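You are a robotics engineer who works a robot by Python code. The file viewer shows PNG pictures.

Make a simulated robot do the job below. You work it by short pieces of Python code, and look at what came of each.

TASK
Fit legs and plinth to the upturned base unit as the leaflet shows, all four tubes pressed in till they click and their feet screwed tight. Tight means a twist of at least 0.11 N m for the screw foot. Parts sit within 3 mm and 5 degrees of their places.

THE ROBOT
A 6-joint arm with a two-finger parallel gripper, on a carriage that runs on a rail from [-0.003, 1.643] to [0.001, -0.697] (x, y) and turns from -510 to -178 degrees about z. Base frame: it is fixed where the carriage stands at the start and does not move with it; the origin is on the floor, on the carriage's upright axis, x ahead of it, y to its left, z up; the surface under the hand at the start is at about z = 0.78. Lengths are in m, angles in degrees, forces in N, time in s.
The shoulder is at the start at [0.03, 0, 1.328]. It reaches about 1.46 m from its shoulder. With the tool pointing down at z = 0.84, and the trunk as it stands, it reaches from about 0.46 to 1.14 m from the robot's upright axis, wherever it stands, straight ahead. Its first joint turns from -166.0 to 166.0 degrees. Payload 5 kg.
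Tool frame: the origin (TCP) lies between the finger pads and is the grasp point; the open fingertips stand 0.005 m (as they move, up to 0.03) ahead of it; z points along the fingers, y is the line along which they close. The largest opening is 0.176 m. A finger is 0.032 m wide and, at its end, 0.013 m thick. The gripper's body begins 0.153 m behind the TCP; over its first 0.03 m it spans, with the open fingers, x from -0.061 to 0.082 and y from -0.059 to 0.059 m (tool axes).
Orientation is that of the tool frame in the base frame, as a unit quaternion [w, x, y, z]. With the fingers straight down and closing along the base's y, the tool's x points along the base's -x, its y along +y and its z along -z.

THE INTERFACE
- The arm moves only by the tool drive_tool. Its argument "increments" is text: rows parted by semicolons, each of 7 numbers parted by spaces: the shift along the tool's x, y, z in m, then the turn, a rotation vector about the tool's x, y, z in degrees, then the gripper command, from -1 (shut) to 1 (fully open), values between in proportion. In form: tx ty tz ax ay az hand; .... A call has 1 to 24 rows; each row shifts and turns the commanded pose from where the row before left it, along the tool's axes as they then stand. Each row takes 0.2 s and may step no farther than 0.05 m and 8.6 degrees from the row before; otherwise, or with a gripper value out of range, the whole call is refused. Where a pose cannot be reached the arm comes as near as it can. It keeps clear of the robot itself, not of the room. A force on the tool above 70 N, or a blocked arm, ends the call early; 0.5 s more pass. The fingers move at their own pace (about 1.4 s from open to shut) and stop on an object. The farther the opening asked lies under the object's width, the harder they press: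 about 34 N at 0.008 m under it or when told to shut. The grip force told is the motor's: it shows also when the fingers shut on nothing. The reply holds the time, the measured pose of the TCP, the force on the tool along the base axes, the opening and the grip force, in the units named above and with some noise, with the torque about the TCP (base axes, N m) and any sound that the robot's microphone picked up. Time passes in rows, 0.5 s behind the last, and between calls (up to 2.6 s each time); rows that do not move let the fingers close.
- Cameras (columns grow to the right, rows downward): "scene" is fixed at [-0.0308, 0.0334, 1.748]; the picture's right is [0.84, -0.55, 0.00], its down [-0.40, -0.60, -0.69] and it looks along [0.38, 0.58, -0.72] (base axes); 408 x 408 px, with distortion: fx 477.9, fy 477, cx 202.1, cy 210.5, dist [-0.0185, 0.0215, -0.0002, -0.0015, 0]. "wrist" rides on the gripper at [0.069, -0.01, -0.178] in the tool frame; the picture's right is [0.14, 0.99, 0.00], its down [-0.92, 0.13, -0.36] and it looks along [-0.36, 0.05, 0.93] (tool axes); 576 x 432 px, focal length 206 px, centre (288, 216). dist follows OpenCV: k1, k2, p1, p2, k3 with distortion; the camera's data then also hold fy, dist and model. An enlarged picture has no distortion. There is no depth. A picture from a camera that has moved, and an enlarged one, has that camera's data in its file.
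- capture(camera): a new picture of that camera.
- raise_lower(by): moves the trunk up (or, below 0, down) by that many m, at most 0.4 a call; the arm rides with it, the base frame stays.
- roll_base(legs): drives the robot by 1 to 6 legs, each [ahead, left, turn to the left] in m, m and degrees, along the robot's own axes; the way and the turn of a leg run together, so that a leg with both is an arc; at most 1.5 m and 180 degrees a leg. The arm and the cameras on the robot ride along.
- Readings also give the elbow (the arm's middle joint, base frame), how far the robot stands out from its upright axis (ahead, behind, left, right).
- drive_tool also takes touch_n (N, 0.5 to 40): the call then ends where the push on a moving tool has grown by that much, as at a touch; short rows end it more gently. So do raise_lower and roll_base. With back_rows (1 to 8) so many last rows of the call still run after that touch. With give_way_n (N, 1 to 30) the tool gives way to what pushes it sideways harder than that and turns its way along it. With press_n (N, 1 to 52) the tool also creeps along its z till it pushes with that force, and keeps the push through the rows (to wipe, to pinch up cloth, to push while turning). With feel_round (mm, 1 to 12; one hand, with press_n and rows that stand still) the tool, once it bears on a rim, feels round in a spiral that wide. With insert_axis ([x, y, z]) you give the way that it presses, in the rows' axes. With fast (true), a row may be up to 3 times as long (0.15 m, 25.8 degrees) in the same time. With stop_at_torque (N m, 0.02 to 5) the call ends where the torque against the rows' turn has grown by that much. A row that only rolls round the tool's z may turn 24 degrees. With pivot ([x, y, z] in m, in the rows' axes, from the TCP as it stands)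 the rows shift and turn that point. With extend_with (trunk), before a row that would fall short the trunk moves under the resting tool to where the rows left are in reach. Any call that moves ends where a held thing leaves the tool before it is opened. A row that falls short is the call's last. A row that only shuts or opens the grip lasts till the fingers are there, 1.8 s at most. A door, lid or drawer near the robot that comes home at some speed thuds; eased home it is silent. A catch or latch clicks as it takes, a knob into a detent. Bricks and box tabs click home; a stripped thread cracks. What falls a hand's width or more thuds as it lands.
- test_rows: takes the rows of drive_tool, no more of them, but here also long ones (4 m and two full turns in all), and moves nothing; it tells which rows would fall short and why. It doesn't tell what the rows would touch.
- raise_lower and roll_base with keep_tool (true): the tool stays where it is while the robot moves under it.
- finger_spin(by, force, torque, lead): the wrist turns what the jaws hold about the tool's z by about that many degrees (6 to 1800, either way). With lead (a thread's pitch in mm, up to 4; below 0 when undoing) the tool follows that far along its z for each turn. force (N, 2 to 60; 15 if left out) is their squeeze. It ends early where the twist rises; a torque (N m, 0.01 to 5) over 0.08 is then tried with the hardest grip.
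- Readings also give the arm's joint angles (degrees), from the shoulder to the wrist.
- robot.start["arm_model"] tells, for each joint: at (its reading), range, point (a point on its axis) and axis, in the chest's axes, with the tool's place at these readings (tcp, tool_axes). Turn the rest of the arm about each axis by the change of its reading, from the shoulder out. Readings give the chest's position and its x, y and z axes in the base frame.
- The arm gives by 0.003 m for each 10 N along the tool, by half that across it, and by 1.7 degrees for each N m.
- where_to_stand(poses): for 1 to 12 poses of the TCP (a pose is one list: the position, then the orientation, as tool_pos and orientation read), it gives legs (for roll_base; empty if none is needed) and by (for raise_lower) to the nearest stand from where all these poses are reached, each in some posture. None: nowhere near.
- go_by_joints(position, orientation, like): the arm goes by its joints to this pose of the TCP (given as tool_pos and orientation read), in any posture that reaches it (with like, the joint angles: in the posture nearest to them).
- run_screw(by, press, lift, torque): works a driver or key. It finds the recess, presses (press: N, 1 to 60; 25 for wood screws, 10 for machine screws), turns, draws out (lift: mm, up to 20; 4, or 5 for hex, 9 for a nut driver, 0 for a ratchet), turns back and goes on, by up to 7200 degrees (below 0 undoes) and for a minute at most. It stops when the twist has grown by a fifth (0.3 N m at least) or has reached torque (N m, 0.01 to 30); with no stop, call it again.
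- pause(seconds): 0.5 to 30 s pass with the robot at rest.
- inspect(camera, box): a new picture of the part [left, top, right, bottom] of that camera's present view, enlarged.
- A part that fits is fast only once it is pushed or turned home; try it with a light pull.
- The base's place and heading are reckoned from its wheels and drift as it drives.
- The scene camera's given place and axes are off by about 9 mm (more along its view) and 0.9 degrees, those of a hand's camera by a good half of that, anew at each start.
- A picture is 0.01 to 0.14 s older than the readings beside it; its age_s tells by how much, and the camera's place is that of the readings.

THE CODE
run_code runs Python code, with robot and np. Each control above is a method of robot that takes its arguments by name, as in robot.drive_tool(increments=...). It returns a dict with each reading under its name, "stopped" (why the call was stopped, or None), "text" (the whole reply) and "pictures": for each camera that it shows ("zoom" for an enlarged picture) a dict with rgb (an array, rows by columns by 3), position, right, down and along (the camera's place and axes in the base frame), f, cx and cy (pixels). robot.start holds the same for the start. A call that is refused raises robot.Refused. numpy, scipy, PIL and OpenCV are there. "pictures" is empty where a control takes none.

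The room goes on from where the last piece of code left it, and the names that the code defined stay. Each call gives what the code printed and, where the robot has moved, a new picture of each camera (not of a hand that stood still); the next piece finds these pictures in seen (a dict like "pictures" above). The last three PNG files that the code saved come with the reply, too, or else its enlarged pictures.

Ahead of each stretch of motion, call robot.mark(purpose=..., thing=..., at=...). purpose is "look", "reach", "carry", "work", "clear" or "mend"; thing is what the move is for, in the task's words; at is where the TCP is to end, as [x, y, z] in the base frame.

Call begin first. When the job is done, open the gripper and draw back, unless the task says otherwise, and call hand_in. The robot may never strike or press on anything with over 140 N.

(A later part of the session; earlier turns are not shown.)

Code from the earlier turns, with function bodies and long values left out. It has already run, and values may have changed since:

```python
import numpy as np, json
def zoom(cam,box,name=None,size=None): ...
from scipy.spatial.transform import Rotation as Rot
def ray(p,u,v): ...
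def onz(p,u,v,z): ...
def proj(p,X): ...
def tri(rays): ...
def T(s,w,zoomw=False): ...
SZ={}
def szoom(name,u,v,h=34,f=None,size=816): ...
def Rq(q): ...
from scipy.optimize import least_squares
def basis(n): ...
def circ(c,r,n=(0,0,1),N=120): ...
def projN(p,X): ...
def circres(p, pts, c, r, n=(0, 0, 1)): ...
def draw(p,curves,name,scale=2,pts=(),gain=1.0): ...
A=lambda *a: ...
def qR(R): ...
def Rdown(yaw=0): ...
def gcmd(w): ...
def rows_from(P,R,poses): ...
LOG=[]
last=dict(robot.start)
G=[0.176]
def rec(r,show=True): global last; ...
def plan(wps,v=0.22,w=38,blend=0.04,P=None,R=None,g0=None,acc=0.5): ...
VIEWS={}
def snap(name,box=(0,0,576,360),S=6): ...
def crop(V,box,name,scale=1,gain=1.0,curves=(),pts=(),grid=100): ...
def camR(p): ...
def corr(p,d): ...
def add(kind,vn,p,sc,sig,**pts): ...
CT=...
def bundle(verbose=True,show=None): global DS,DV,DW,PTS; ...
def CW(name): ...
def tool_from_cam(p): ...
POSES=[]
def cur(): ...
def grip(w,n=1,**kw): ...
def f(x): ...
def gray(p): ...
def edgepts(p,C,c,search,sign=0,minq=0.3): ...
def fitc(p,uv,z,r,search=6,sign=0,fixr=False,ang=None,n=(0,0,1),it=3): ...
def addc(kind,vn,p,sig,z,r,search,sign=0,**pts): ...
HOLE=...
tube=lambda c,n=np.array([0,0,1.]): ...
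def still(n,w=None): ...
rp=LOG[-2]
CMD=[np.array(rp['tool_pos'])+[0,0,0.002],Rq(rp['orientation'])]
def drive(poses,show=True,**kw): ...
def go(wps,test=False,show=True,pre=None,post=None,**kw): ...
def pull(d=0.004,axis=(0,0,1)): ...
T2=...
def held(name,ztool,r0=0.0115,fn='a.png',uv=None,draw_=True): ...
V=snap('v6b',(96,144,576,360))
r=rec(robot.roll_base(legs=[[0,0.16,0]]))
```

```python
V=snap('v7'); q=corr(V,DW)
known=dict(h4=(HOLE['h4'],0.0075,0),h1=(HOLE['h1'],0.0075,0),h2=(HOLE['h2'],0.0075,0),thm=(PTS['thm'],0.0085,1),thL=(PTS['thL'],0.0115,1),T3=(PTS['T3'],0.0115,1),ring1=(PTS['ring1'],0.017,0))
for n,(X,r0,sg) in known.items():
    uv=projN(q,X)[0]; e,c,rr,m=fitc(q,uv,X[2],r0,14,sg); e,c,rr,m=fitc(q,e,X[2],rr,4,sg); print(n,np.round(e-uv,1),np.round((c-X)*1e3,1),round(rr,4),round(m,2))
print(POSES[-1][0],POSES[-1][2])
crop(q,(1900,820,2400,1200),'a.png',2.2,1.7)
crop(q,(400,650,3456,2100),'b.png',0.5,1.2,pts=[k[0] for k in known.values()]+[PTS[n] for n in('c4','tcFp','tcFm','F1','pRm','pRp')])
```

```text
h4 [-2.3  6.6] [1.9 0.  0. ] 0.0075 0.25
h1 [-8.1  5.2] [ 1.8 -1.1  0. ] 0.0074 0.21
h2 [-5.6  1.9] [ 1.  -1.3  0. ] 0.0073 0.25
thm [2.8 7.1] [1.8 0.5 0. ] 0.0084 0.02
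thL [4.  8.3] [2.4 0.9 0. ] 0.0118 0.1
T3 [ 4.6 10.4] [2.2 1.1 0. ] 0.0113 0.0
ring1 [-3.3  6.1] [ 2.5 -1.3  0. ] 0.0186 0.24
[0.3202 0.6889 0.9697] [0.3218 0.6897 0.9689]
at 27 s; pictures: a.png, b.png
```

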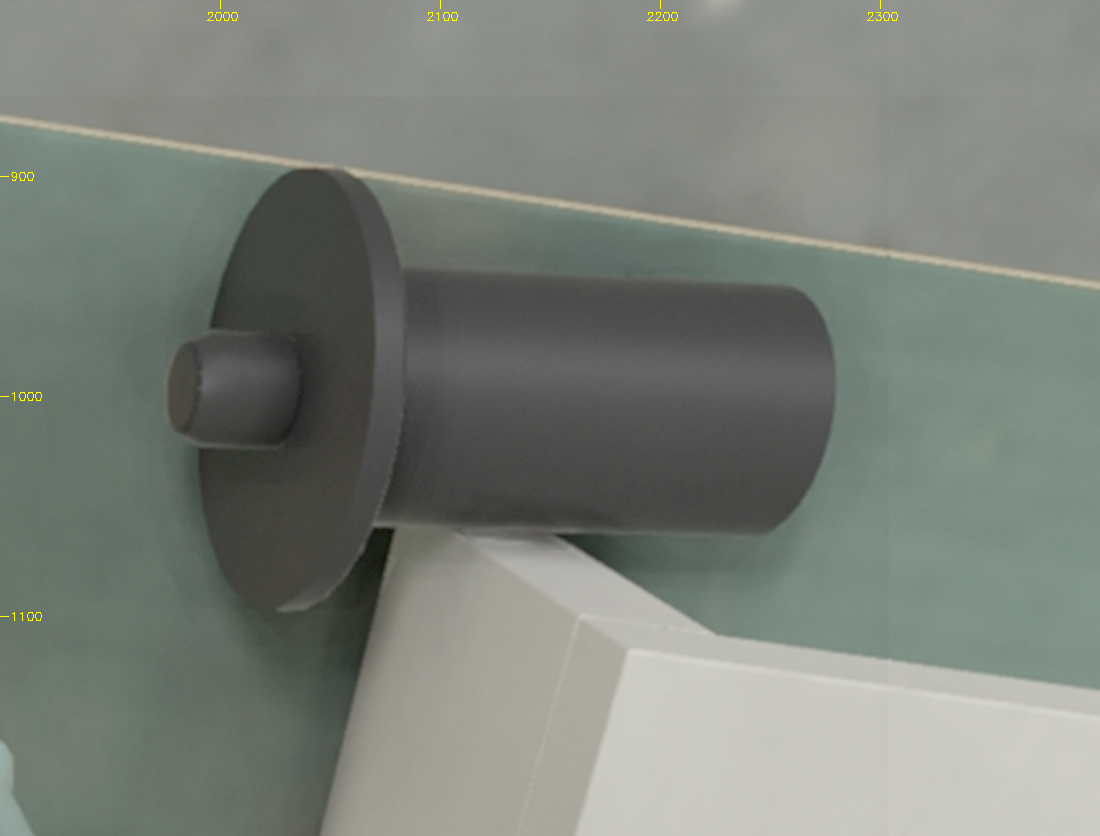

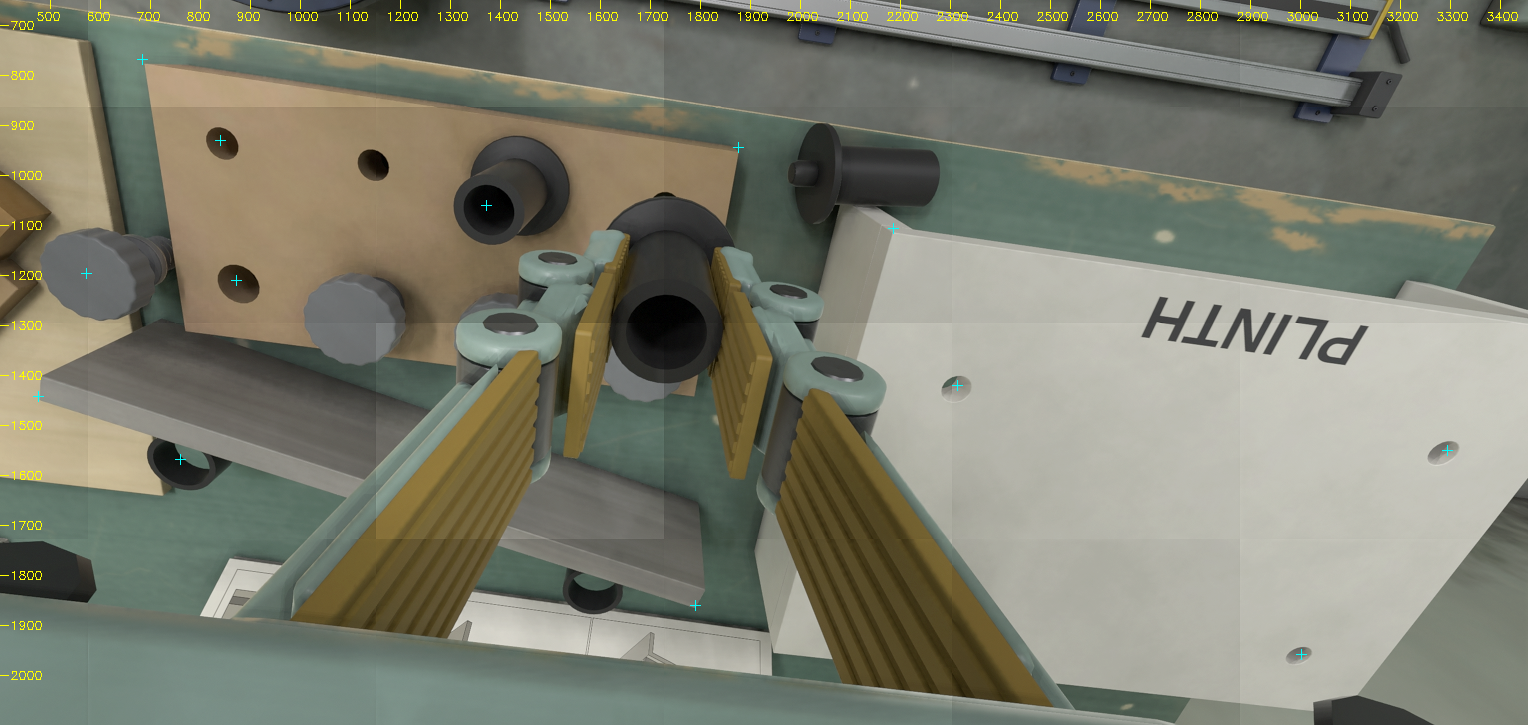

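```python
MAP=dict(known); MAP.pop('ring1')
def locate(name,use,search=16,pts=None,verbose=True):
    V=VIEWS[name]; q=corr(V,DW); Xs=[];us=[]
    for n in use:
        X,r0,sg=MAP[n]; uv=projN(q,X)[0]
        try:
            e,c,rr,m=fitc(q,uv,X[2],r0,search,sg); e,c,rr,m=fitc(q,e,X[2],rr,4,sg)
        except Exception as ex: print(n,'failed');continue
        good=m<0.7 and abs(rr-r0)<0.0007
        if verbose: print(' ',n,np.round((c-X)[:2]*1e3,1),round(rr,4),round(m,2),'' if good else 'REJECT')
        if good: Xs.append(X);us.append(e)
    for X,uv in (pts or []): Xs.append(X);us.append(uv)
    def f(d): return np.r_[(projN(corr(V,DW+d),Xs)-np.array(us)).ravel()/1.2,d[:3]/0.0015,d[3:]/np.radians(0.15)]
    s=least_squares(f,np.zeros(6),x_scale=0.001); DV[name]=s.x
    q=corr(V,DW+s.x); ct=corr(CT,DW); Rt=camR(q)@camR(ct).T; Pt=q['position']-Rt@ct['position']
    if verbose: print('tool in map',Pt,np.round(np.degrees(Rot.from_matrix(Rt@CMD[1].T).as_rotvec()),2),'minus CMD',np.round((Pt-CMD[0])*1e3,1),'reading',last['tool_pos'],'res',np.round(np.abs(s.fun[:-6]).max(),1))
    return Pt,Rt
CMD[0]=CMD[0]+[0,0.16,0]
locate('v7',['h4','h1','h2','thm','thL','T3'])
h=HOLE['h2']
wps=[([h[0],h[1],0.975],Rdown(0),0.02),([h[0],h[1],0.94],Rdown(0),0.02)]
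go(wps,test=True)
r=go(wps,blend=0.03)
V=snap('v8')
MAP['L3']=(HOLE['h3']+[0,0,0.066],0.0115,1)
Pt,Rt=locate('v8',['h4','h1','L3'])
q=CW('v8'); c0=Pt+Rt@[0,0,-0.016]; e,c,rr,m=fitc(q,projN(q,c0)[0],c0[2],0.0115,12,1); print(c,rr,m,Rt.T@(c-Pt))
crop(q,(0,0,3456,2160),'a.png',0.45,1.1,curves=tube(c)+tube(MAP['L3'][0]),pts=[HOLE['h1'],HOLE['h4']])
crop(q,(1450,1000,2000,1550),'b.png',1.5,1.5,curves=tube(c))
```

```text
h4 [1.9 0. ] 0.0075 0.25 
  h1 [ 1.8 -1.1] 0.0074 0.21 
  h2 [ 1.  -1.3] 0.0073 0.24 
  thm [1.8 0.5] 0.0084 0.02 
  thL [2.4 0.9] 0.0118 0.1 
  T3 [2.2 1.1] 0.0113 0.0 
tool in map [0.3196 0.6888 0.9694] [ 0.35 -0.09 -0.19] minus CMD [-1.  -0.4 -0.6] reading [0.3202, 0.6889, 0.9697] res 1.2
14 rows: every row is in reach
time: 30.8 | tool_pos: [0.529, 1.1187, 0.9437] | orientation: [0.002, 0.001, 1.0, 0.003] | wrist_force: [-0.2, 0.6, 0.1] | torque: [0.01, 0.0, 0.0] | grip_width: 0.0306 | grip_force: 32.3 | joint angles: [-62.5, 75.1, 0.0, 42.0, 0.0, 62.5, 62.7] | joints allow a turn about the tool's z of: [110.0, -230.0] | robot x, y, heading: [0.0032, 0.1608, -0.0]
off target mm [ 1.8 -1.1  3.3] deg [ 0.32 -0.19 -0.15]
  h4 [ 1.9 -2.8] 0.0076 0.12 
  h1 [ 1.6 -2. ] 0.0076 0.18 
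  L3 [-1.7  0.7] 0.0123 0.39 REJECT
tool in map [0.5282 1.12   0.9425] [ 0.39 -0.09 -0.26] minus CMD [0.6 0.4 2.5] reading [0.529, 1.1187, 0.9437] res 0.1
[0.5281 1.1203 0.9585] 0.011553240395436636 0.0245384114122653 [-0.      0.0004 -0.016 ]
at 31 s; pictures: scene, wrist, a.png, b.png
```

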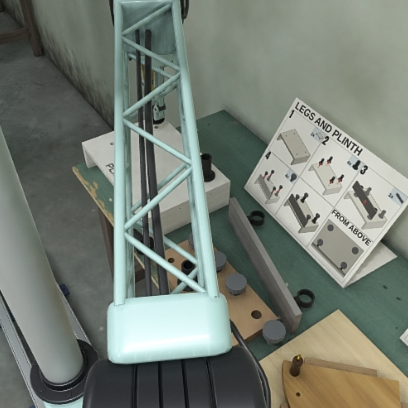

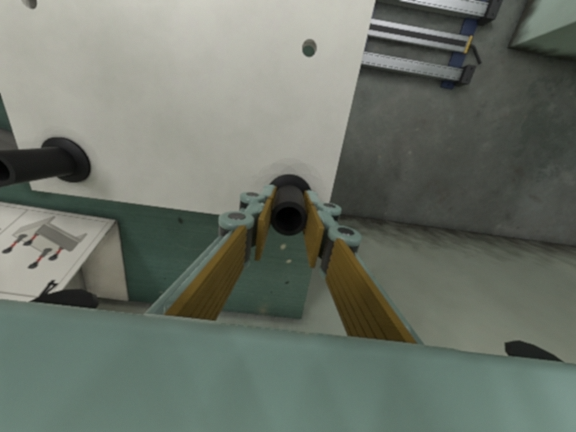

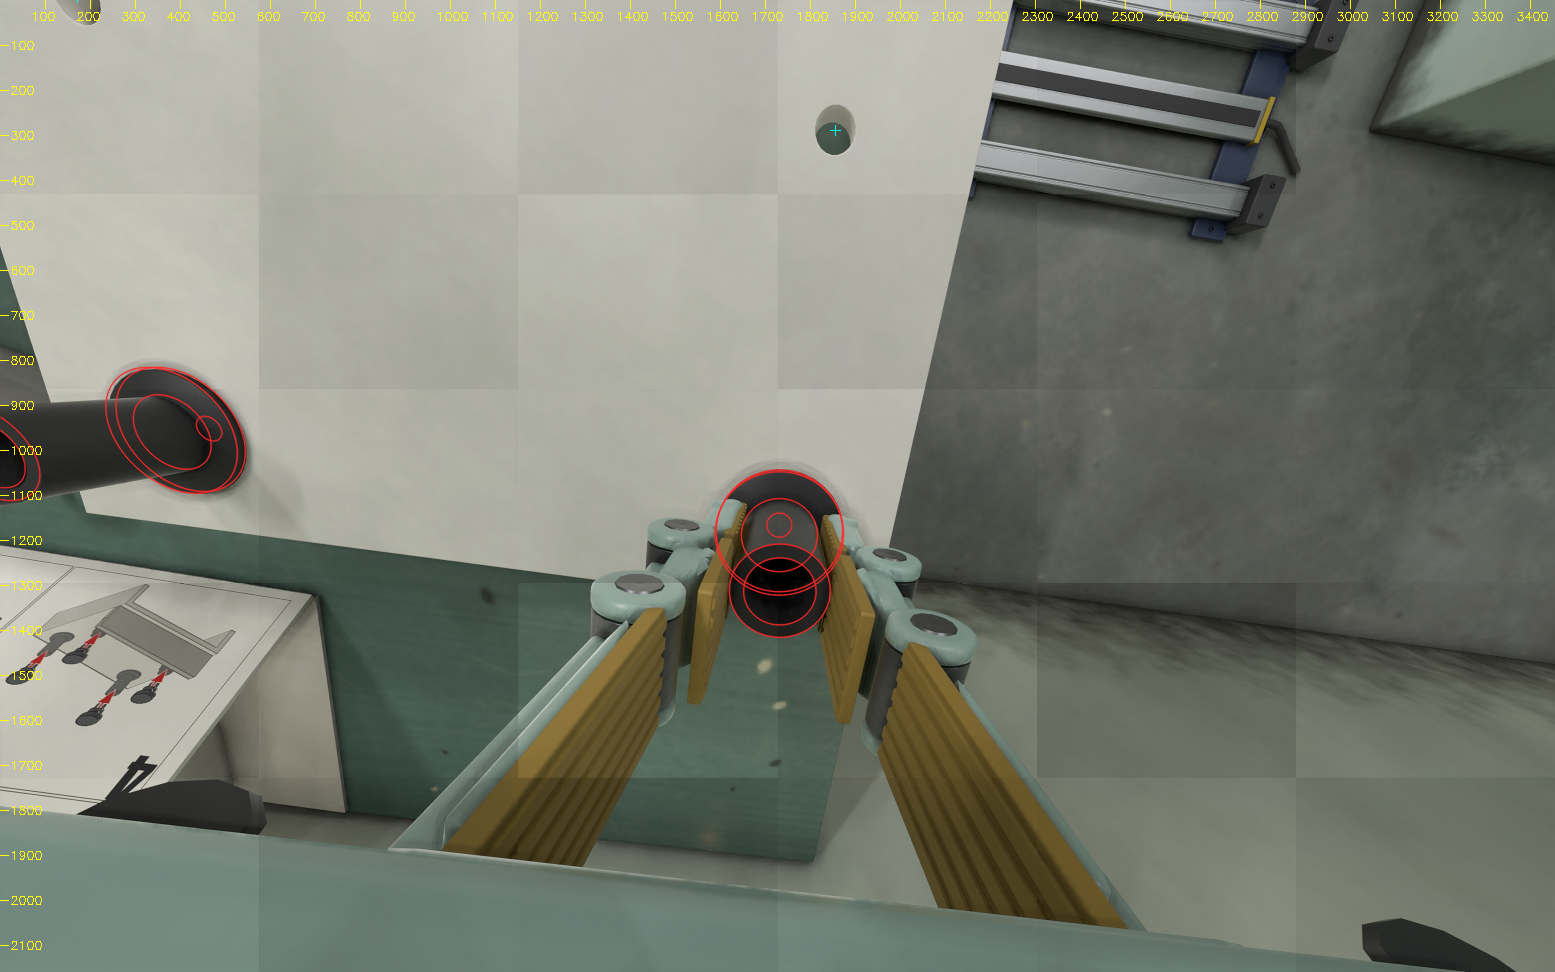

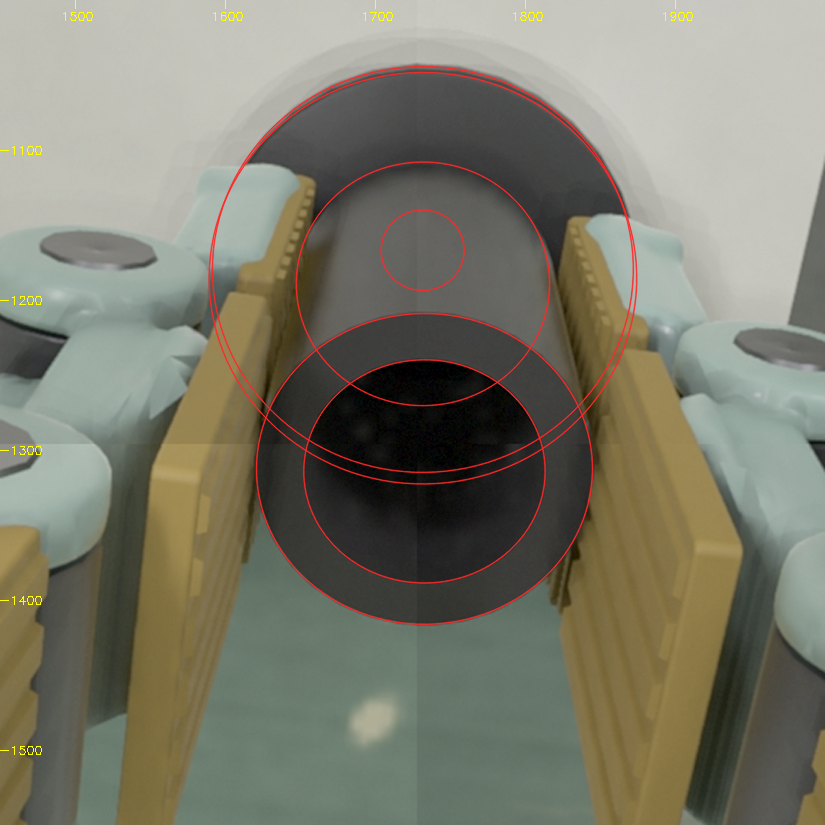

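```python
def sync(Pt,Rt,k=0.8):
    CMD[0]=CMD[0]+k*(Pt-CMD[0]); CMD[1]=Rot.from_rotvec(k*Rot.from_matrix(Rt@CMD[1].T).as_rotvec()).as_matrix()@CMD[1]
sync(Pt,Rt)
r=go([([h[0],h[1]-0.0003,0.9295],Rdown(0),0.02)],v=0.06,show=False)
robot.mark(purpose='work',thing='tube',at=[0.5276,1.1196,0.915])
def press(n=8,**kw): return drive([(CMD[0],CMD[1],gcmd(G[0]))]*n,**kw)
r=press(press_n=35,feel_round=4)
if 'snap' in r['text'] or 'click' in r['text']: r=pull(0.004)
```

```text
off target mm [ 0.9 -1.5  0. ] deg [ 0.22 -0.12 -0.12]
time: 34.5 | tool_pos: [0.53, 1.1174, 0.914] | orientation: [0.001, 0.0, 1.0, 0.004] | wrist_force: [-1.8, -3.5, 2.8] | mean force: [0.55, -0.32, 7.95] | torque: [-0.07, 0.04, -0.02] | grip_width: 0.0306 | grip_force: 32.3 | joint angles: [-62.4, 76.9, 0.0, 41.5, 0.1, 61.1, 62.5] | joints allow a turn about the tool's z of: [110.0, -230.0] | the tool went since the first touch: [0.0006, 0.0006, -0.0017] | robot x, y, heading: [0.0032, 0.1608, -0.0] | heard: snap | stopped in row 8: it sank and bears again, or is held from two sides; the commanded pose is now the measured one
time: 35.4 | tool_pos: [0.5299, 1.1174, 0.914] | orientation: [0.001, 0.001, 1.0, 0.004] | wrist_force: [-1.9, -2.4, -6.2] | mean force: [-1.18, -2.4, -5.75] | torque: [-0.04, 0.04, -0.02] | grip_width: 0.0306 | grip_force: 32.3 | joint angles: [-62.4, 76.9, 0.0, 41.7, 0.1, 61.0, 62.5] | joints allow a turn about the tool's z of: [110.0, -230.0] | robot x, y, heading: [0.0032, 0.1608, -0.0]
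at 35 s; pictures: scene, wrist
```

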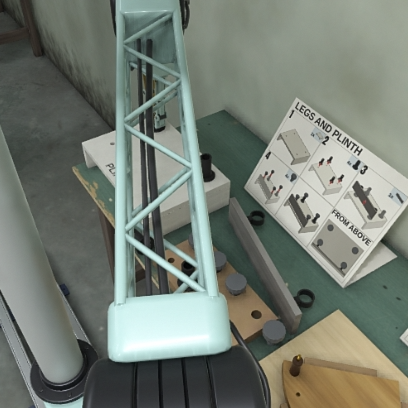

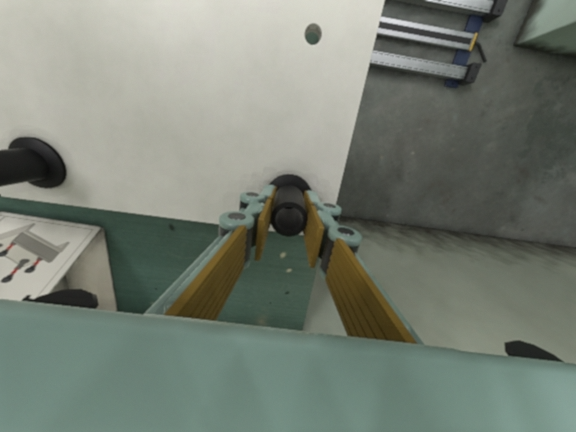

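```python
MAP['thp']=(PTS['thp'],0.0085,1); MAP['T2']=(PTS['T2'],0.0115,1)
locate('v6b',['thm','thp','T2'])
q7=CW('v7');q6=CW('v6b');qs=corr(SZ['T4'],DS)
B7=lambda *a:np.array(a,float)/2.2+[1900,820]
B6=lambda *a:np.array(a,float)/1.5+[2700,950]
def axis(az,el): return np.array([np.cos(el)*np.cos(az),np.cos(el)*np.sin(az),np.sin(el)])
def f(x):
    c=x[:3];n=axis(x[3],x[4]);Lp,rp,rf_,tf_,H_=x[5:]
    return np.r_[circres(q7,B7((198,450),(318,168),(375,350),(280,611),(215,300),(210,535)),c,rf_,n),circres(q7,B7((405,330),(392,230),(390,480)),c+n*tf_,rf_,n),
      circres(q7,B7((835,380),(803,291),(772,529),(815,480)),c+n*H_,0.016,n),circres(q7,B7((168,390),(188,341),(201,380),(182,434)),c-n*Lp,rp,n),
      circres(q6,B6((180,400),(455,172),(665,370),(405,589)),c,rf_,n),circres(q6,B6((690,370),(662,270),(662,465)),c+n*tf_,rf_,n),circres(q6,B6((962,380),(880,278),(870,490)),c+n*H_,0.016,n),
      circres(q6,B6((270,382),(365,378),(320,336),(315,424)),c-n*Lp,rp,n),
      0.5*circres(qs,A((417,587),(557,440),(520,540)),c,rf_,n),0.5*circres(qs,A((230,348),(312,267),(255,295)),c+n*H_,0.016,n)]
s=least_squares(f,[0.288,0.767,0.802,1.67,-0.17,0.013,0.0056,0.027,0.004,0.066],x_scale=[.001]*3+[.02,.02]+[.001]*5,loss='soft_l1');print(s.x,np.degrees(s.x[3:5]),np.abs(s.fun).max())
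T4c=s.x[:3];T4n=axis(*s.x[3:5]);print('mouth',T4c+T4n*s.x[9],'lowest',T4c[2]-s.x[7]*np.cos(s.x[4]))
crop(q7,(1900,820,2400,1200),'a.png',2.2,1.7,curves=tube(T4c+T4n*0.066,T4n))
```

```text
thm [0.5 0.3] 0.0084 0.21 
  thp [ 0.7 -0.2] 0.0084 0.19 
  T2 [0.7 0.6] 0.0114 0.01 
tool in map [0.3195 0.5293 0.8537] [-0.21  0.02 -0.1 ] minus CMD [-210.5 -588.1  -64.3] reading [0.5299, 1.1174, 0.914] res 0.6
[ 0.2887  0.7668  0.8025  1.656  -0.1641  0.0125  0.0055  0.0268  0.0038
  0.0657] [94.884  -9.4014] 2.65014949512722
mouth [0.2832 0.8313 0.7918] lowest 0.7760156133943795
at 35 s; pictures: a.png
```

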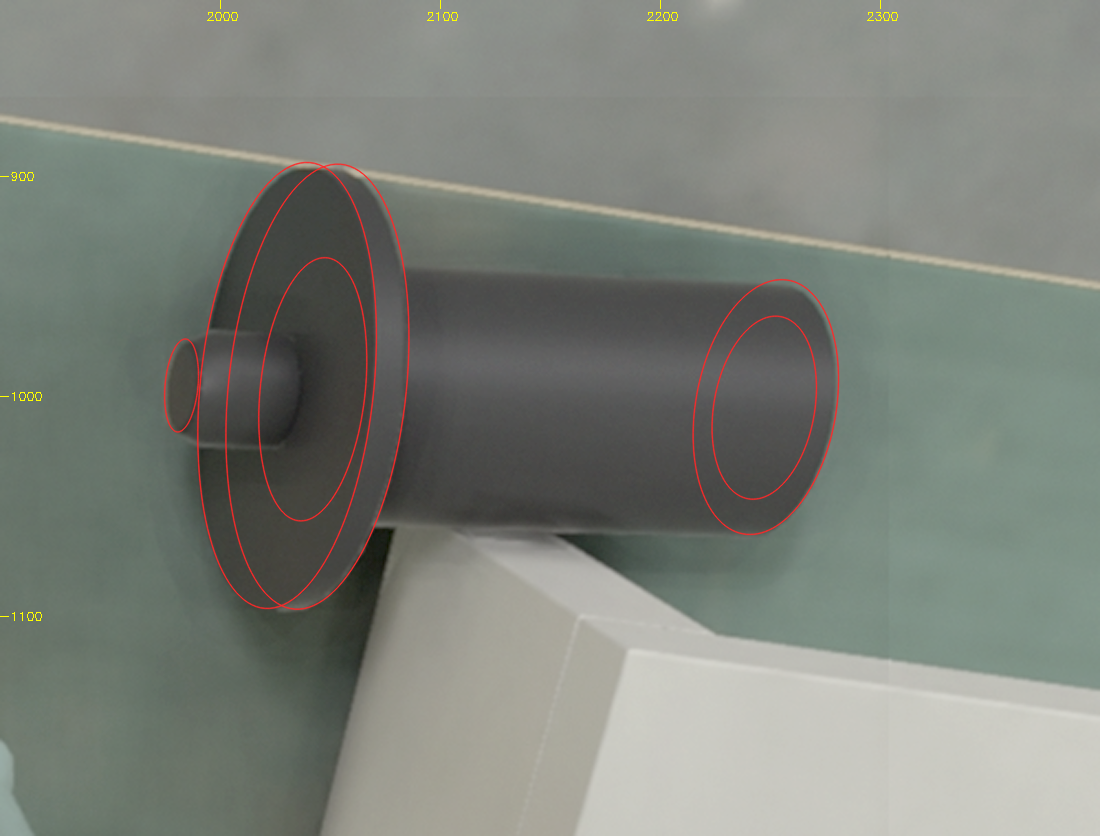

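```python
MAP['L2']=(HOLE['h2']+[0,0,0.066],0.0115,1); MAP.pop('h2'); MAP.pop('T2')
CMD[0]=CMD[0]+np.array([-0.002,0.002,0])
robot.mark(purpose='clear',thing='tube',at=[0.528,1.119,0.975])
r=go([([0.528,1.1194,0.975],Rdown(0),0.06)],pre=0.052,show=False)
hh=np.array([T4n[0],T4n[1],0]);hh/=np.linalg.norm(hh)
Gf=T4c+T4n*0.002-hh*0.006; Gf[2]=0.817; print(Gf)
robot.mark(purpose='reach',thing='tube',at=Gf.tolist())
wps=[([Gf[0],Gf[1],0.96],Rdown(94.9),0.068),([Gf[0],Gf[1],0.905],Rdown(94.9),0.068)]
go(wps,test=True,w=40)
r=go(wps,w=40,blend=0.03)
V=snap('v9')
Pt,Rt=locate('v9',['h4','T3','thp','thm','L3'])
q=CW('v9')
crop(q,(0,0,3456,2160),'a.png',0.45,1.2,curves=tube(T4c+T4n*0.066,T4n),pts=[HOLE['h4'],PTS['c4'],PTS['tcFp']])
```

```text
off target mm [ 1.4  1.1 -2. ] deg [-0.01  0.18 -0.16]
[0.2891 0.7627 0.817 ]
16 rows: every row is in reach
time: 42.5 | tool_pos: [0.2919, 0.7647, 0.9028] | orientation: [-0.001, 0.736, -0.677, 0.0] | wrist_force: [0.0, -0.3, 0.3] | torque: [0.0, 0.05, -0.01] | grip_width: 0.0677 | grip_force: 0.1 | joint angles: [-66.7, 51.9, 0.0, 119.1, -0.2, 8.9, -28.0] | joints allow a turn about the tool's z of: [200.0, -140.0] | robot x, y, heading: [0.0032, 0.1608, -0.0]
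off target mm [ 2.   1.2 -2.4] deg [ 0.05 -0.09 -0.14]
  h4 [-2.3  0.6] 0.0063 0.44 REJECT
  T3 [ 0.2 -0.2] 0.0114 0.05 
  thp [ 0.4 -1.1] 0.0084 0.2 
  thm [-0.3 -0.7] 0.0079 0.16 
  L3 [1.4 0.5] 0.0114 0.1 
tool in map [0.2901 0.7634 0.9023] [ 0.05  0.06 -0.08] minus CMD [ 1.1  0.6 -2.7] reading [0.2919, 0.7647, 0.9028] res 3.5
at 43 s; pictures: scene, wrist, a.png
```

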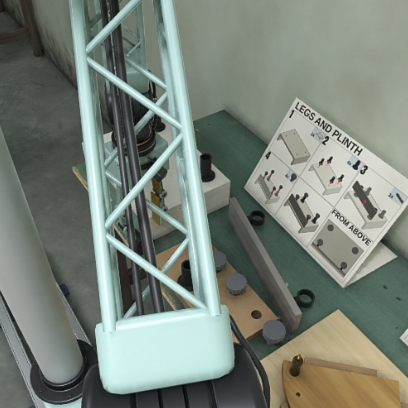

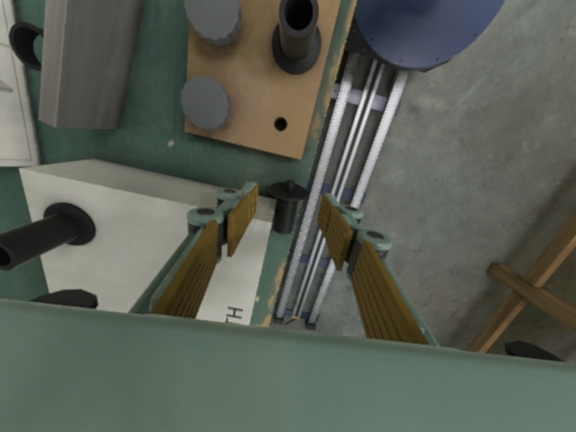

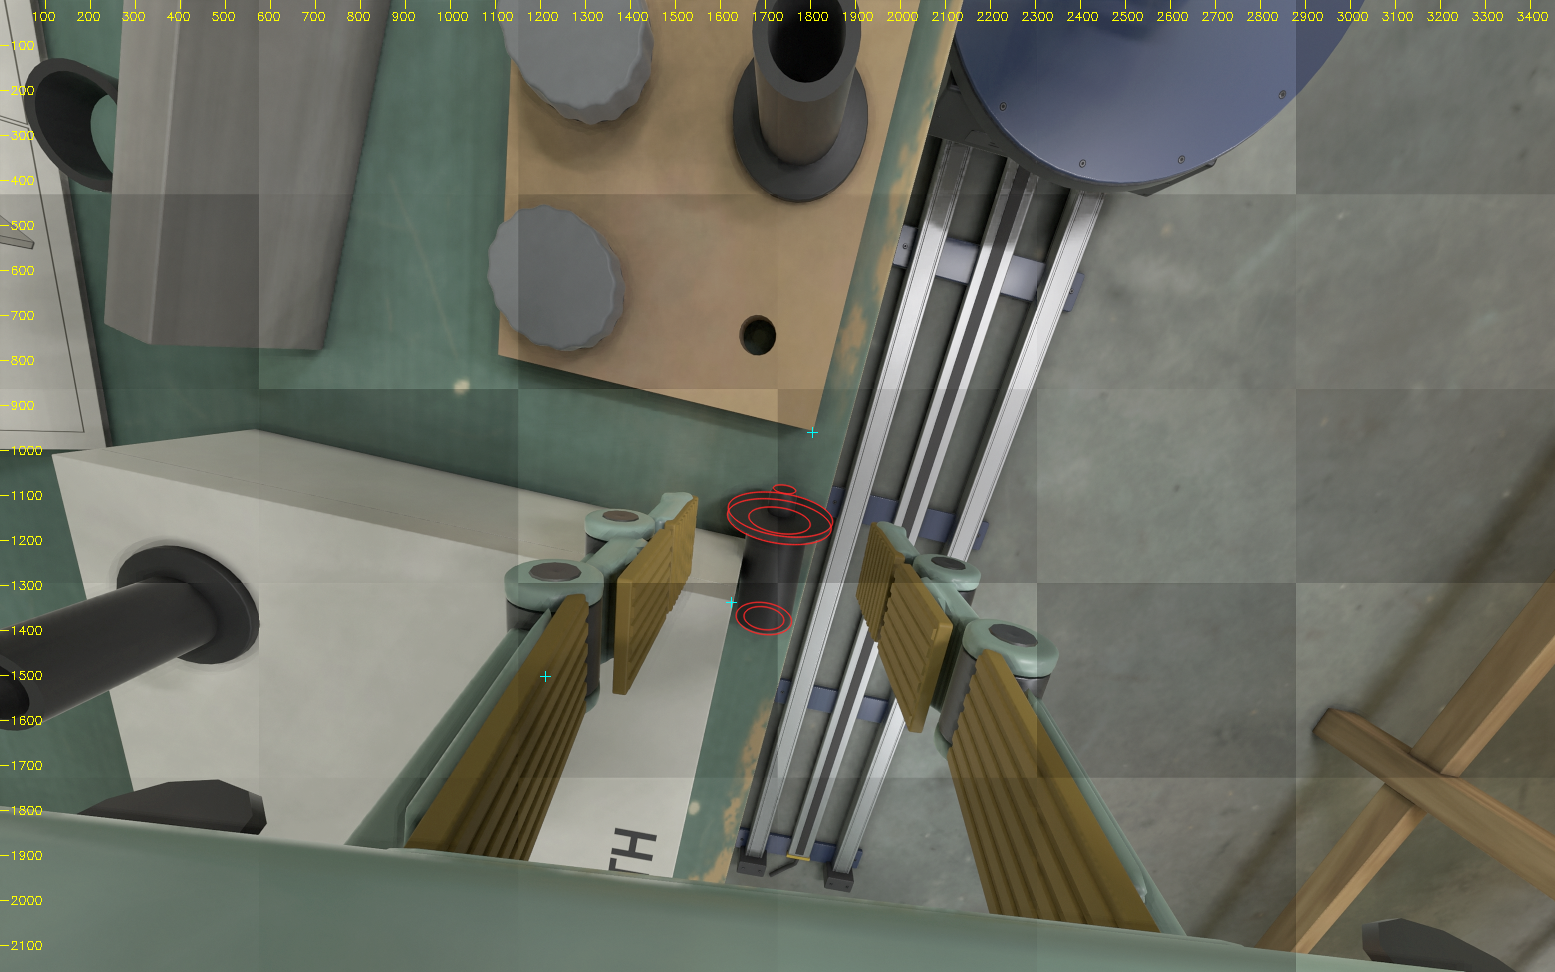

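```python
_loc=locate
def locate(name,use,**kw):
    q=corr(VIEWS[name],DW); ok=[]
    for n in use:
        u,v=projN(q,MAP[n][0])[0]
        if 40<u<3416 and 40<v<1900 and VIEWS[name]['rgb'][int(v),int(u)].sum()+VIEWS[name]['rgb'][int(v)+30,int(u)+30].sum()>0: ok.append(n)
    return _loc(name,ok,**kw)
Pt,Rt=locate('v9',['T3','thp','L3'],pts=[(PTS['tcFp'],(812/0.45,430/0.45))])
sync(Pt,Rt)
r=go([(Gf,Rdown(94.9),0.068)],v=0.1)
if abs(r['wrist_force'][2])<3:
    r=grip(0.04)
V=snap('v10',(192,144,384,288));crop(corr(V,DW),(1250,950,2250,1650),'a.png',1,1.5,curves=tube(T4c+T4n*0.066,T4n))
```

```text
T3 [ 0.2 -0.2] 0.0114 0.05 
  thp [ 0.4 -1.1] 0.0084 0.2 
tool in map [0.2897 0.7641 0.9043] [ 0.07 -0.05 -0.07] minus CMD [ 0.6  1.3 -0.7] reading [0.2919, 0.7647, 0.9028] res 0.7
time: 44.1 | tool_pos: [0.2903, 0.7625, 0.8131] | orientation: [0.0, 0.736, -0.677, 0.0] | wrist_force: [-0.4, -0.2, -0.1] | torque: [-0.04, 0.0, 0.02] | grip_width: 0.0677 | grip_force: 0.2 | joint angles: [-66.7, 59.8, 0.0, 116.9, -0.3, 3.3, -27.8] | joints allow a turn about the tool's z of: [210.0, -150.0] | robot x, y, heading: [0.0032, 0.1608, -0.0]
off target mm [ 1.1  0.4 -3.5] deg [-0.   -0.03 -0.13]
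time: 44.9 | tool_pos: [0.2902, 0.7625, 0.8135] | orientation: [-0.001, 0.736, -0.677, 0.0] | wrist_force: [0.5, 0.0, 0.8] | mean force: [0.25, -0.19, 0.07] | torque: [-0.05, 0.03, 0.03] | grip_width: 0.0523 | grip_force: 32.8 | joint angles: [-66.7, 59.8, 0.0, 116.9, -0.4, 3.2, -27.7] | joints allow a turn about the tool's z of: [210.0, -150.0] | robot x, y, heading: [0.0032, 0.1608, -0.0]
at 45 s; pictures: scene, wrist, a.png
```

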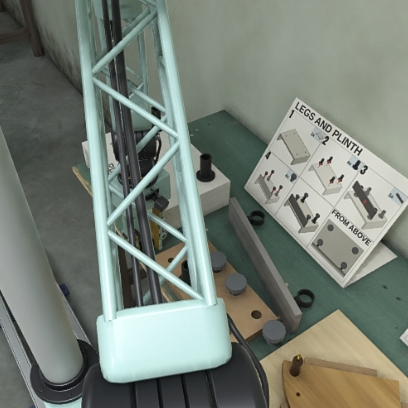

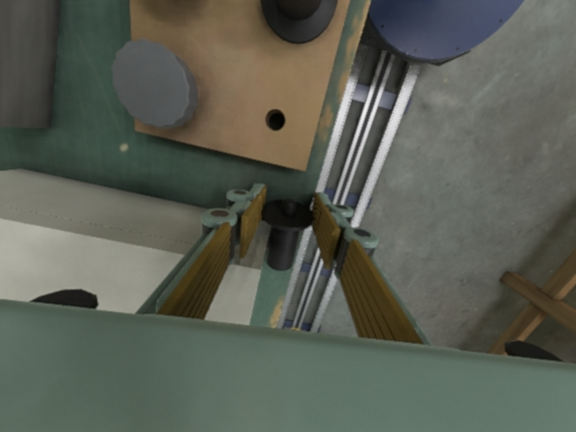

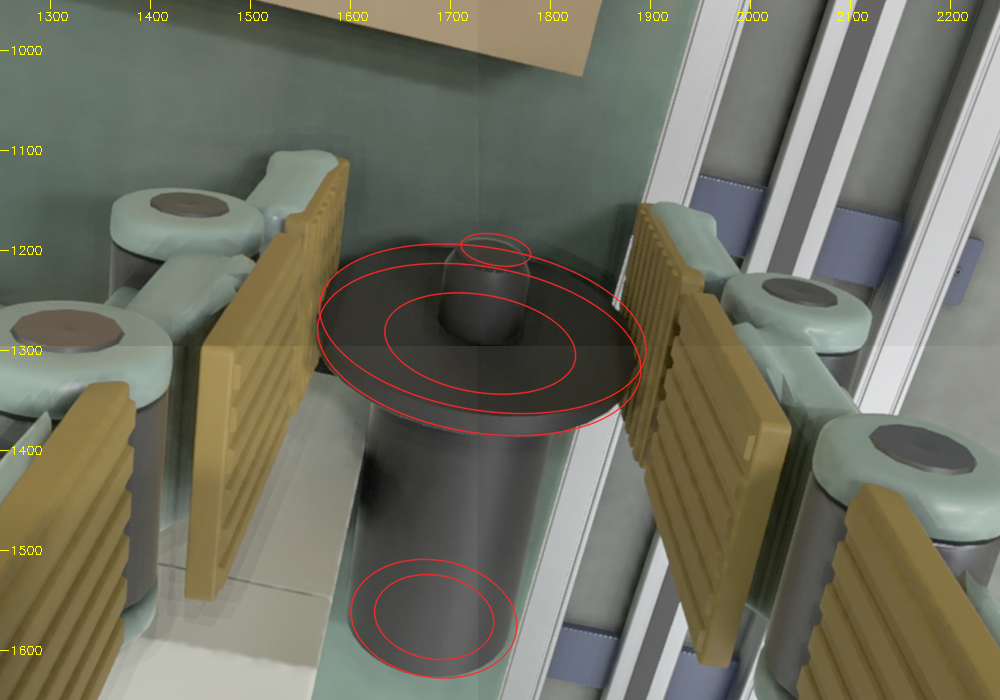

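```python
AM=robot.start['arm_model']
def fk(qd,chest):
    T=np.eye(4)
    for i in range(7):
        a=np.array(AM['axis'][i]); 
        if np.linalg.norm(a)<0.5: continue
        Rr=Rot.from_rotvec(a/np.linalg.norm(a)*np.radians(qd[i]-AM['at'][i])).as_matrix(); p=np.array(AM['point'][i])
        M=np.eye(4);M[:3,:3]=Rr;M[:3,3]=p-Rr@p;T=T@M
    return T[:3,:3]@np.array(AM['tcp'])+T[:3,3]+chest, T[:3,:3]@np.array(AM['tool_axes']).T
def ik(P,R,q0,chest):
    def f(x):
        q=np.insert(x,2,0);p,r=fk(q,chest); return np.r_[(p-P)*1000,Rot.from_matrix(r@R.T).as_rotvec()*300,(x-np.delete(q0,2))*1e-3]
    s=least_squares(f,np.delete(q0,2)); return np.insert(s.x,2,0),np.abs(s.fun[:6]).max()
def joints(poses,step=1):
    q=np.array(last['joint angles'],float);ch=np.array(last['chest position'])
    for i,(P,R,g) in enumerate(poses):
        q,e=ik(P,R,q,ch)
        if i%step==0 or i==len(poses)-1: print(i,np.round(P,3),np.round(q,0),round(e,1))
print(fk(last['joint angles'],np.array(last['chest position']))[0])
CMD[0]=np.array([Gf[0]+0.0003,Gf[1],0.8135])
def lean(az,deg):  # rotation that leans the hand (the -z of the tool) toward azimuth az
    return Rot.from_rotvec(np.radians(deg)*np.array([-np.sin(np.radians(az)),np.cos(np.radians(az)),0])).as_matrix()
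AZ=130; L=np.array([0.425,0.925,0.9032]); Rl=Rdown(AZ)
n_l=axis(np.radians(AZ),np.radians(-9.4)); c_l=L+np.array([n_l[0],n_l[1],0])*0.004; c_l[2]=0.8647+0.0265
Rg=lean(AZ,52)@Rl; Pg=c_l+n_l*0.034-Rg[:,2]*0.0215
Ri=lean(AZ,-47.4)@Rl; Pi=HOLE['h4']+[0,0,0.034]-Ri[:,2]*0.0215
wps=[(CMD[0]+[-0.005,0,0.02],Rdown(94.9),0.04),(CMD[0]+[-0.005,0,0.125],Rdown(94.9),0.04),(L+[0,0,0.03],Rl,0.04),(L,Rl,0.04),(Pg,Rg,0.06),(Pg+[0,0,0.06],Rg,0.02),(Pi+[0,0,0.06],Ri,0.02),(Pi,Ri,0.02)]
joints(plan(wps,P=CMD[0],R=CMD[1]),2)
go(wps,test=True)
```

```text
[0.2901 0.7641 0.815 ]
0 [0.287 0.763 0.823] [-67.  59.   0. 117.  -0.   4. -28.] 0.0
2 [0.284 0.763 0.894] [-67.  53.   0. 119.  -0.   8. -28.] 0.0
4 [0.311 0.794 0.937] [-66.  50.   0. 115.  -0.  15. -36.] 0.0
6 [0.368 0.859 0.935] [-64.  53.   0. 103.  -0.  24. -52.] 0.0
8 [0.422 0.922 0.93 ] [-63.  57.   0.  91.  -0.  32. -67.] 0.0
10 [0.419 0.933 0.902] [-67.  61.   0.  85. -14.  38. -52.] 0.0
12 [0.409 0.945 0.901] [-72.  66.   0.  76. -26.  54. -40.] 0.0
14 [0.399 0.956 0.9  ] [-76.  73.   0.  65. -33.  71. -35.] 0.0
16 [0.39  0.966 0.914] [-79.  79.   0.  53. -38.  87. -35.] 0.0
18 [0.39  0.958 0.96 ] [-78.  72.   0.  62. -35.  80. -35.] 0.0
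20 [0.39  0.939 0.962] [-75.  63.   0.  76. -28.  62. -37.] 0.0
22 [0.389 0.919 0.964] [-70.  57.   0.  87. -19.  45. -45.] 0.0
24 [0.389 0.9   0.966] [-64.  53.   0.  97.  -1.  31. -64.] 0.0
26 [0.389 0.881 0.968] [ -58.   51.    0.  104.   34.   24. -103.] 0.0
28 [0.389 0.861 0.971] [ -51.   52.    0.  109.   67.   31. -141.] 0.0
30 [0.388 0.842 0.972] [ -45.   55.    0.  111.   81.   44. -160.] 0.0
32 [0.388 0.837 0.923] [ -43.   61.    0.  110.   85.   48. -167.] 0.0
33 [0.388 0.837 0.913] [ -43.   62.    0.  109.   85.   48. -168.] 0.0
34 rows: every row is in reach
at 45 s; pictures: scene, wrist
```

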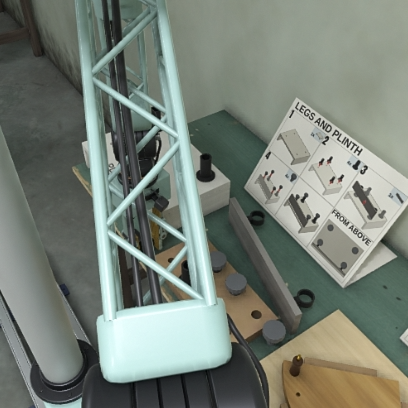

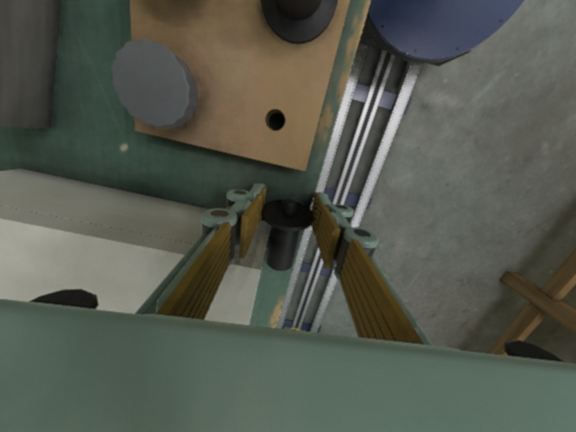

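```python
robot.mark(purpose='carry',thing='tube',at=L.tolist())
wps=[(CMD[0]+[-0.005,0,0.02],Rdown(94.9),0.04),(CMD[0]+[-0.005,0,0.127],Rdown(94.9),0.04),(L+[0,0,0.034],Rl,0.04),(L+[0,0,0.007],Rl,0.04)]
r=go(wps,blend=0.025,v=0.17)
V=snap('v11'); Pt,Rt=locate('v11',['h4','h1','L2','L3'])
q=CW('v11')
# tube pose in the tool as gripped
Pg0,Rg0=tool_from_cam(VIEWS['v10']); ct=Rg0.T@(T4c-Pg0); nt=Rg0.T@T4n
crop(q,(1250,950,2250,1750),'a.png',1,1.5,curves=tube(Pt+Rt@(ct+nt*0.066),Rt@nt))
```

```text
time: 48.0 | tool_pos: [0.4263, 0.9259, 0.9123] | orientation: [0.002, 0.907, -0.422, -0.001] | wrist_force: [0.1, -0.5, -0.9] | torque: [0.03, -0.07, 0.04] | grip_width: 0.0523 | grip_force: 33.4 | joint angles: [-62.6, 58.9, 0.0, 89.9, 0.4, 31.3, -67.8] | joints allow a turn about the tool's z of: [240.0, -100.0] | robot x, y, heading: [0.0032, 0.1608, -0.0]
off target mm [0.9 0.1 2.3] deg [-0.09  0.21  0.06]
  h4 [-0.9 -1.4] 0.0076 0.22 
  h1 [-1.2 -0.4] 0.0075 0.23 
  L2 [-0.1  1.6] 0.0115 0.0 
  L3 [ 0.6 -1. ] 0.0116 0.16 
tool in map [0.4258 0.9253 0.911 ] [ 0.13  0.29 -0.11] minus CMD [0.8 0.3 0.8] reading [0.4263, 0.9259, 0.9123] res 1.6
at 48 s; pictures: scene, wrist, a.png
```

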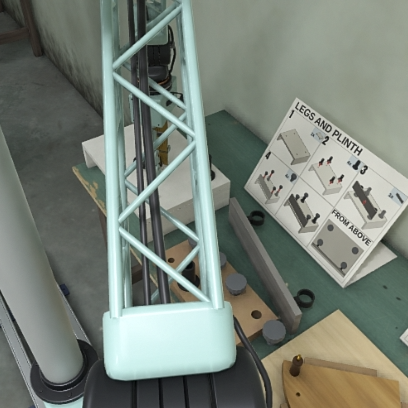

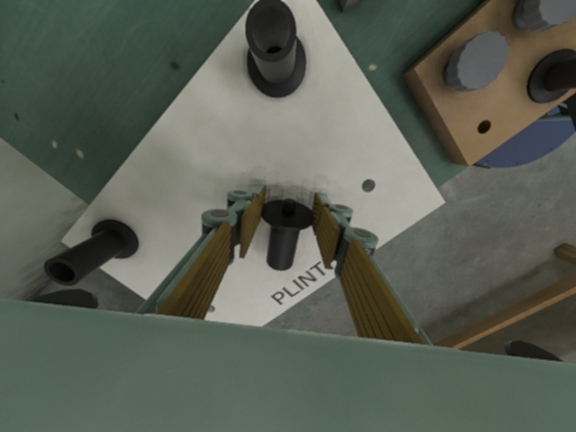

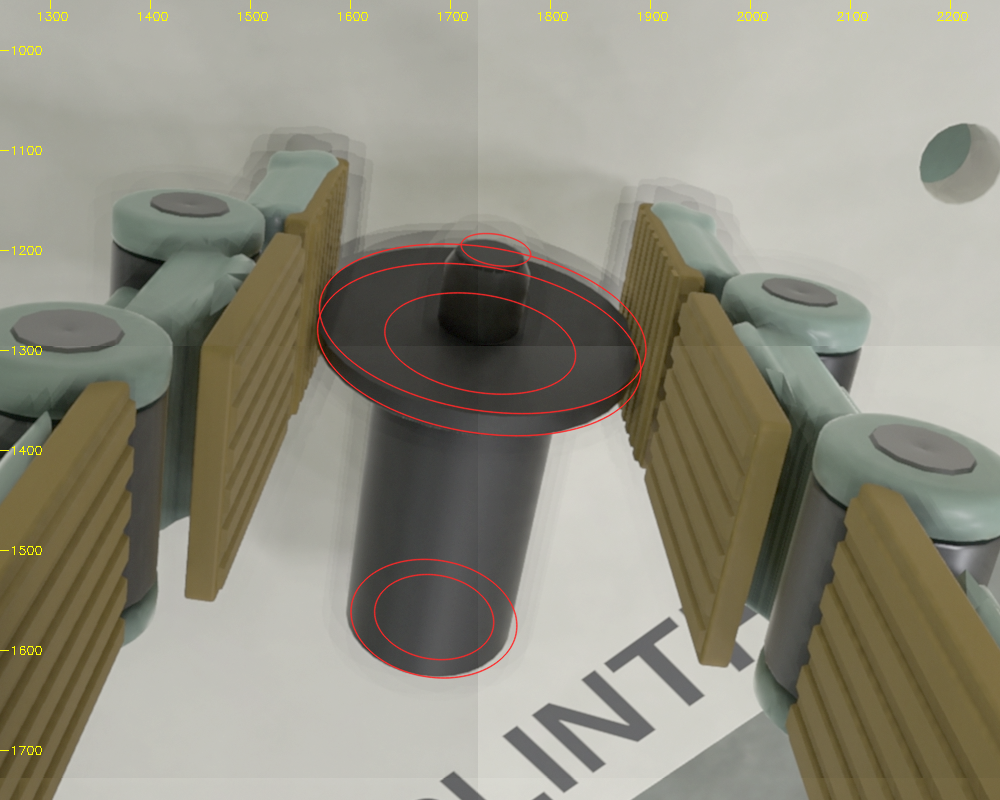

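```python
sync(Pt,Rt); CMD[0][2]=0.9117
p0=CMD[0].copy()
r=drive([(p0+[0,0,-d],Rl,gcmd(0.04)) for d in (0.004,0.007,0.009,0.0105)],touch_n=1.5)
r=drive([(CMD[0],CMD[1],gcmd(0.066))]); G[0]=0.066
V=snap('v12'); Pt,Rt=locate('v12',['h4','h1','L2','L3'])
q=CW('v12')
crop(q,(1250,950,2250,1750),'a.png',1,1.5,curves=tube(Pt+Rt@(ct+nt*0.066),Rt@nt))
```

```text
time: 49.3 | tool_pos: [0.4247, 0.9249, 0.9046] | orientation: [0.001, 0.906, -0.422, 0.003] | wrist_force: [-1.1, -0.5, 0.2] | torque: [0.0, -0.02, -0.01] | grip_width: 0.0523 | grip_force: 33.6 | joint angles: [-62.8, 59.4, 0.0, 89.9, -0.7, 30.7, -66.6] | joints allow a turn about the tool's z of: [240.0, -100.0] | robot x, y, heading: [0.0032, 0.1608, -0.0] | stopped in row 4: the force on the tool changed by as much as was asked; the commanded pose now lies on the row's line, as far along as the tool got
time: 49.8 | tool_pos: [0.4247, 0.9249, 0.9045] | orientation: [0.001, 0.906, -0.422, 0.004] | wrist_force: [0.6, 0.6, -0.3] | mean force: [0.15, -0.18, -0.42] | torque: [0.02, 0.01, 0.0] | grip_width: 0.0662 | grip_force: 0.0 | joint angles: [-62.8, 59.4, 0.0, 89.9, -0.7, 30.7, -66.6] | joints allow a turn about the tool's z of: [240.0, -100.0] | robot x, y, heading: [0.0032, 0.1608, -0.0]
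  h4 [ 0.7 -0.5] 0.0076 0.21 
  h1 [ 0.7 -2. ] 0.0075 0.25 
  L2 [ 0.1 -0.7] 0.0114 0.14 
  L3 [0.8 0. ] 0.0115 0.16 
tool in map [0.4252 0.9254 0.904 ] [ 0.24  0.03 -0.18] minus CMD [ 0.5  0.5 -0.6] reading [0.4247, 0.9249, 0.9045] res 1.5
at 50 s; pictures: scene, wrist, a.png
```

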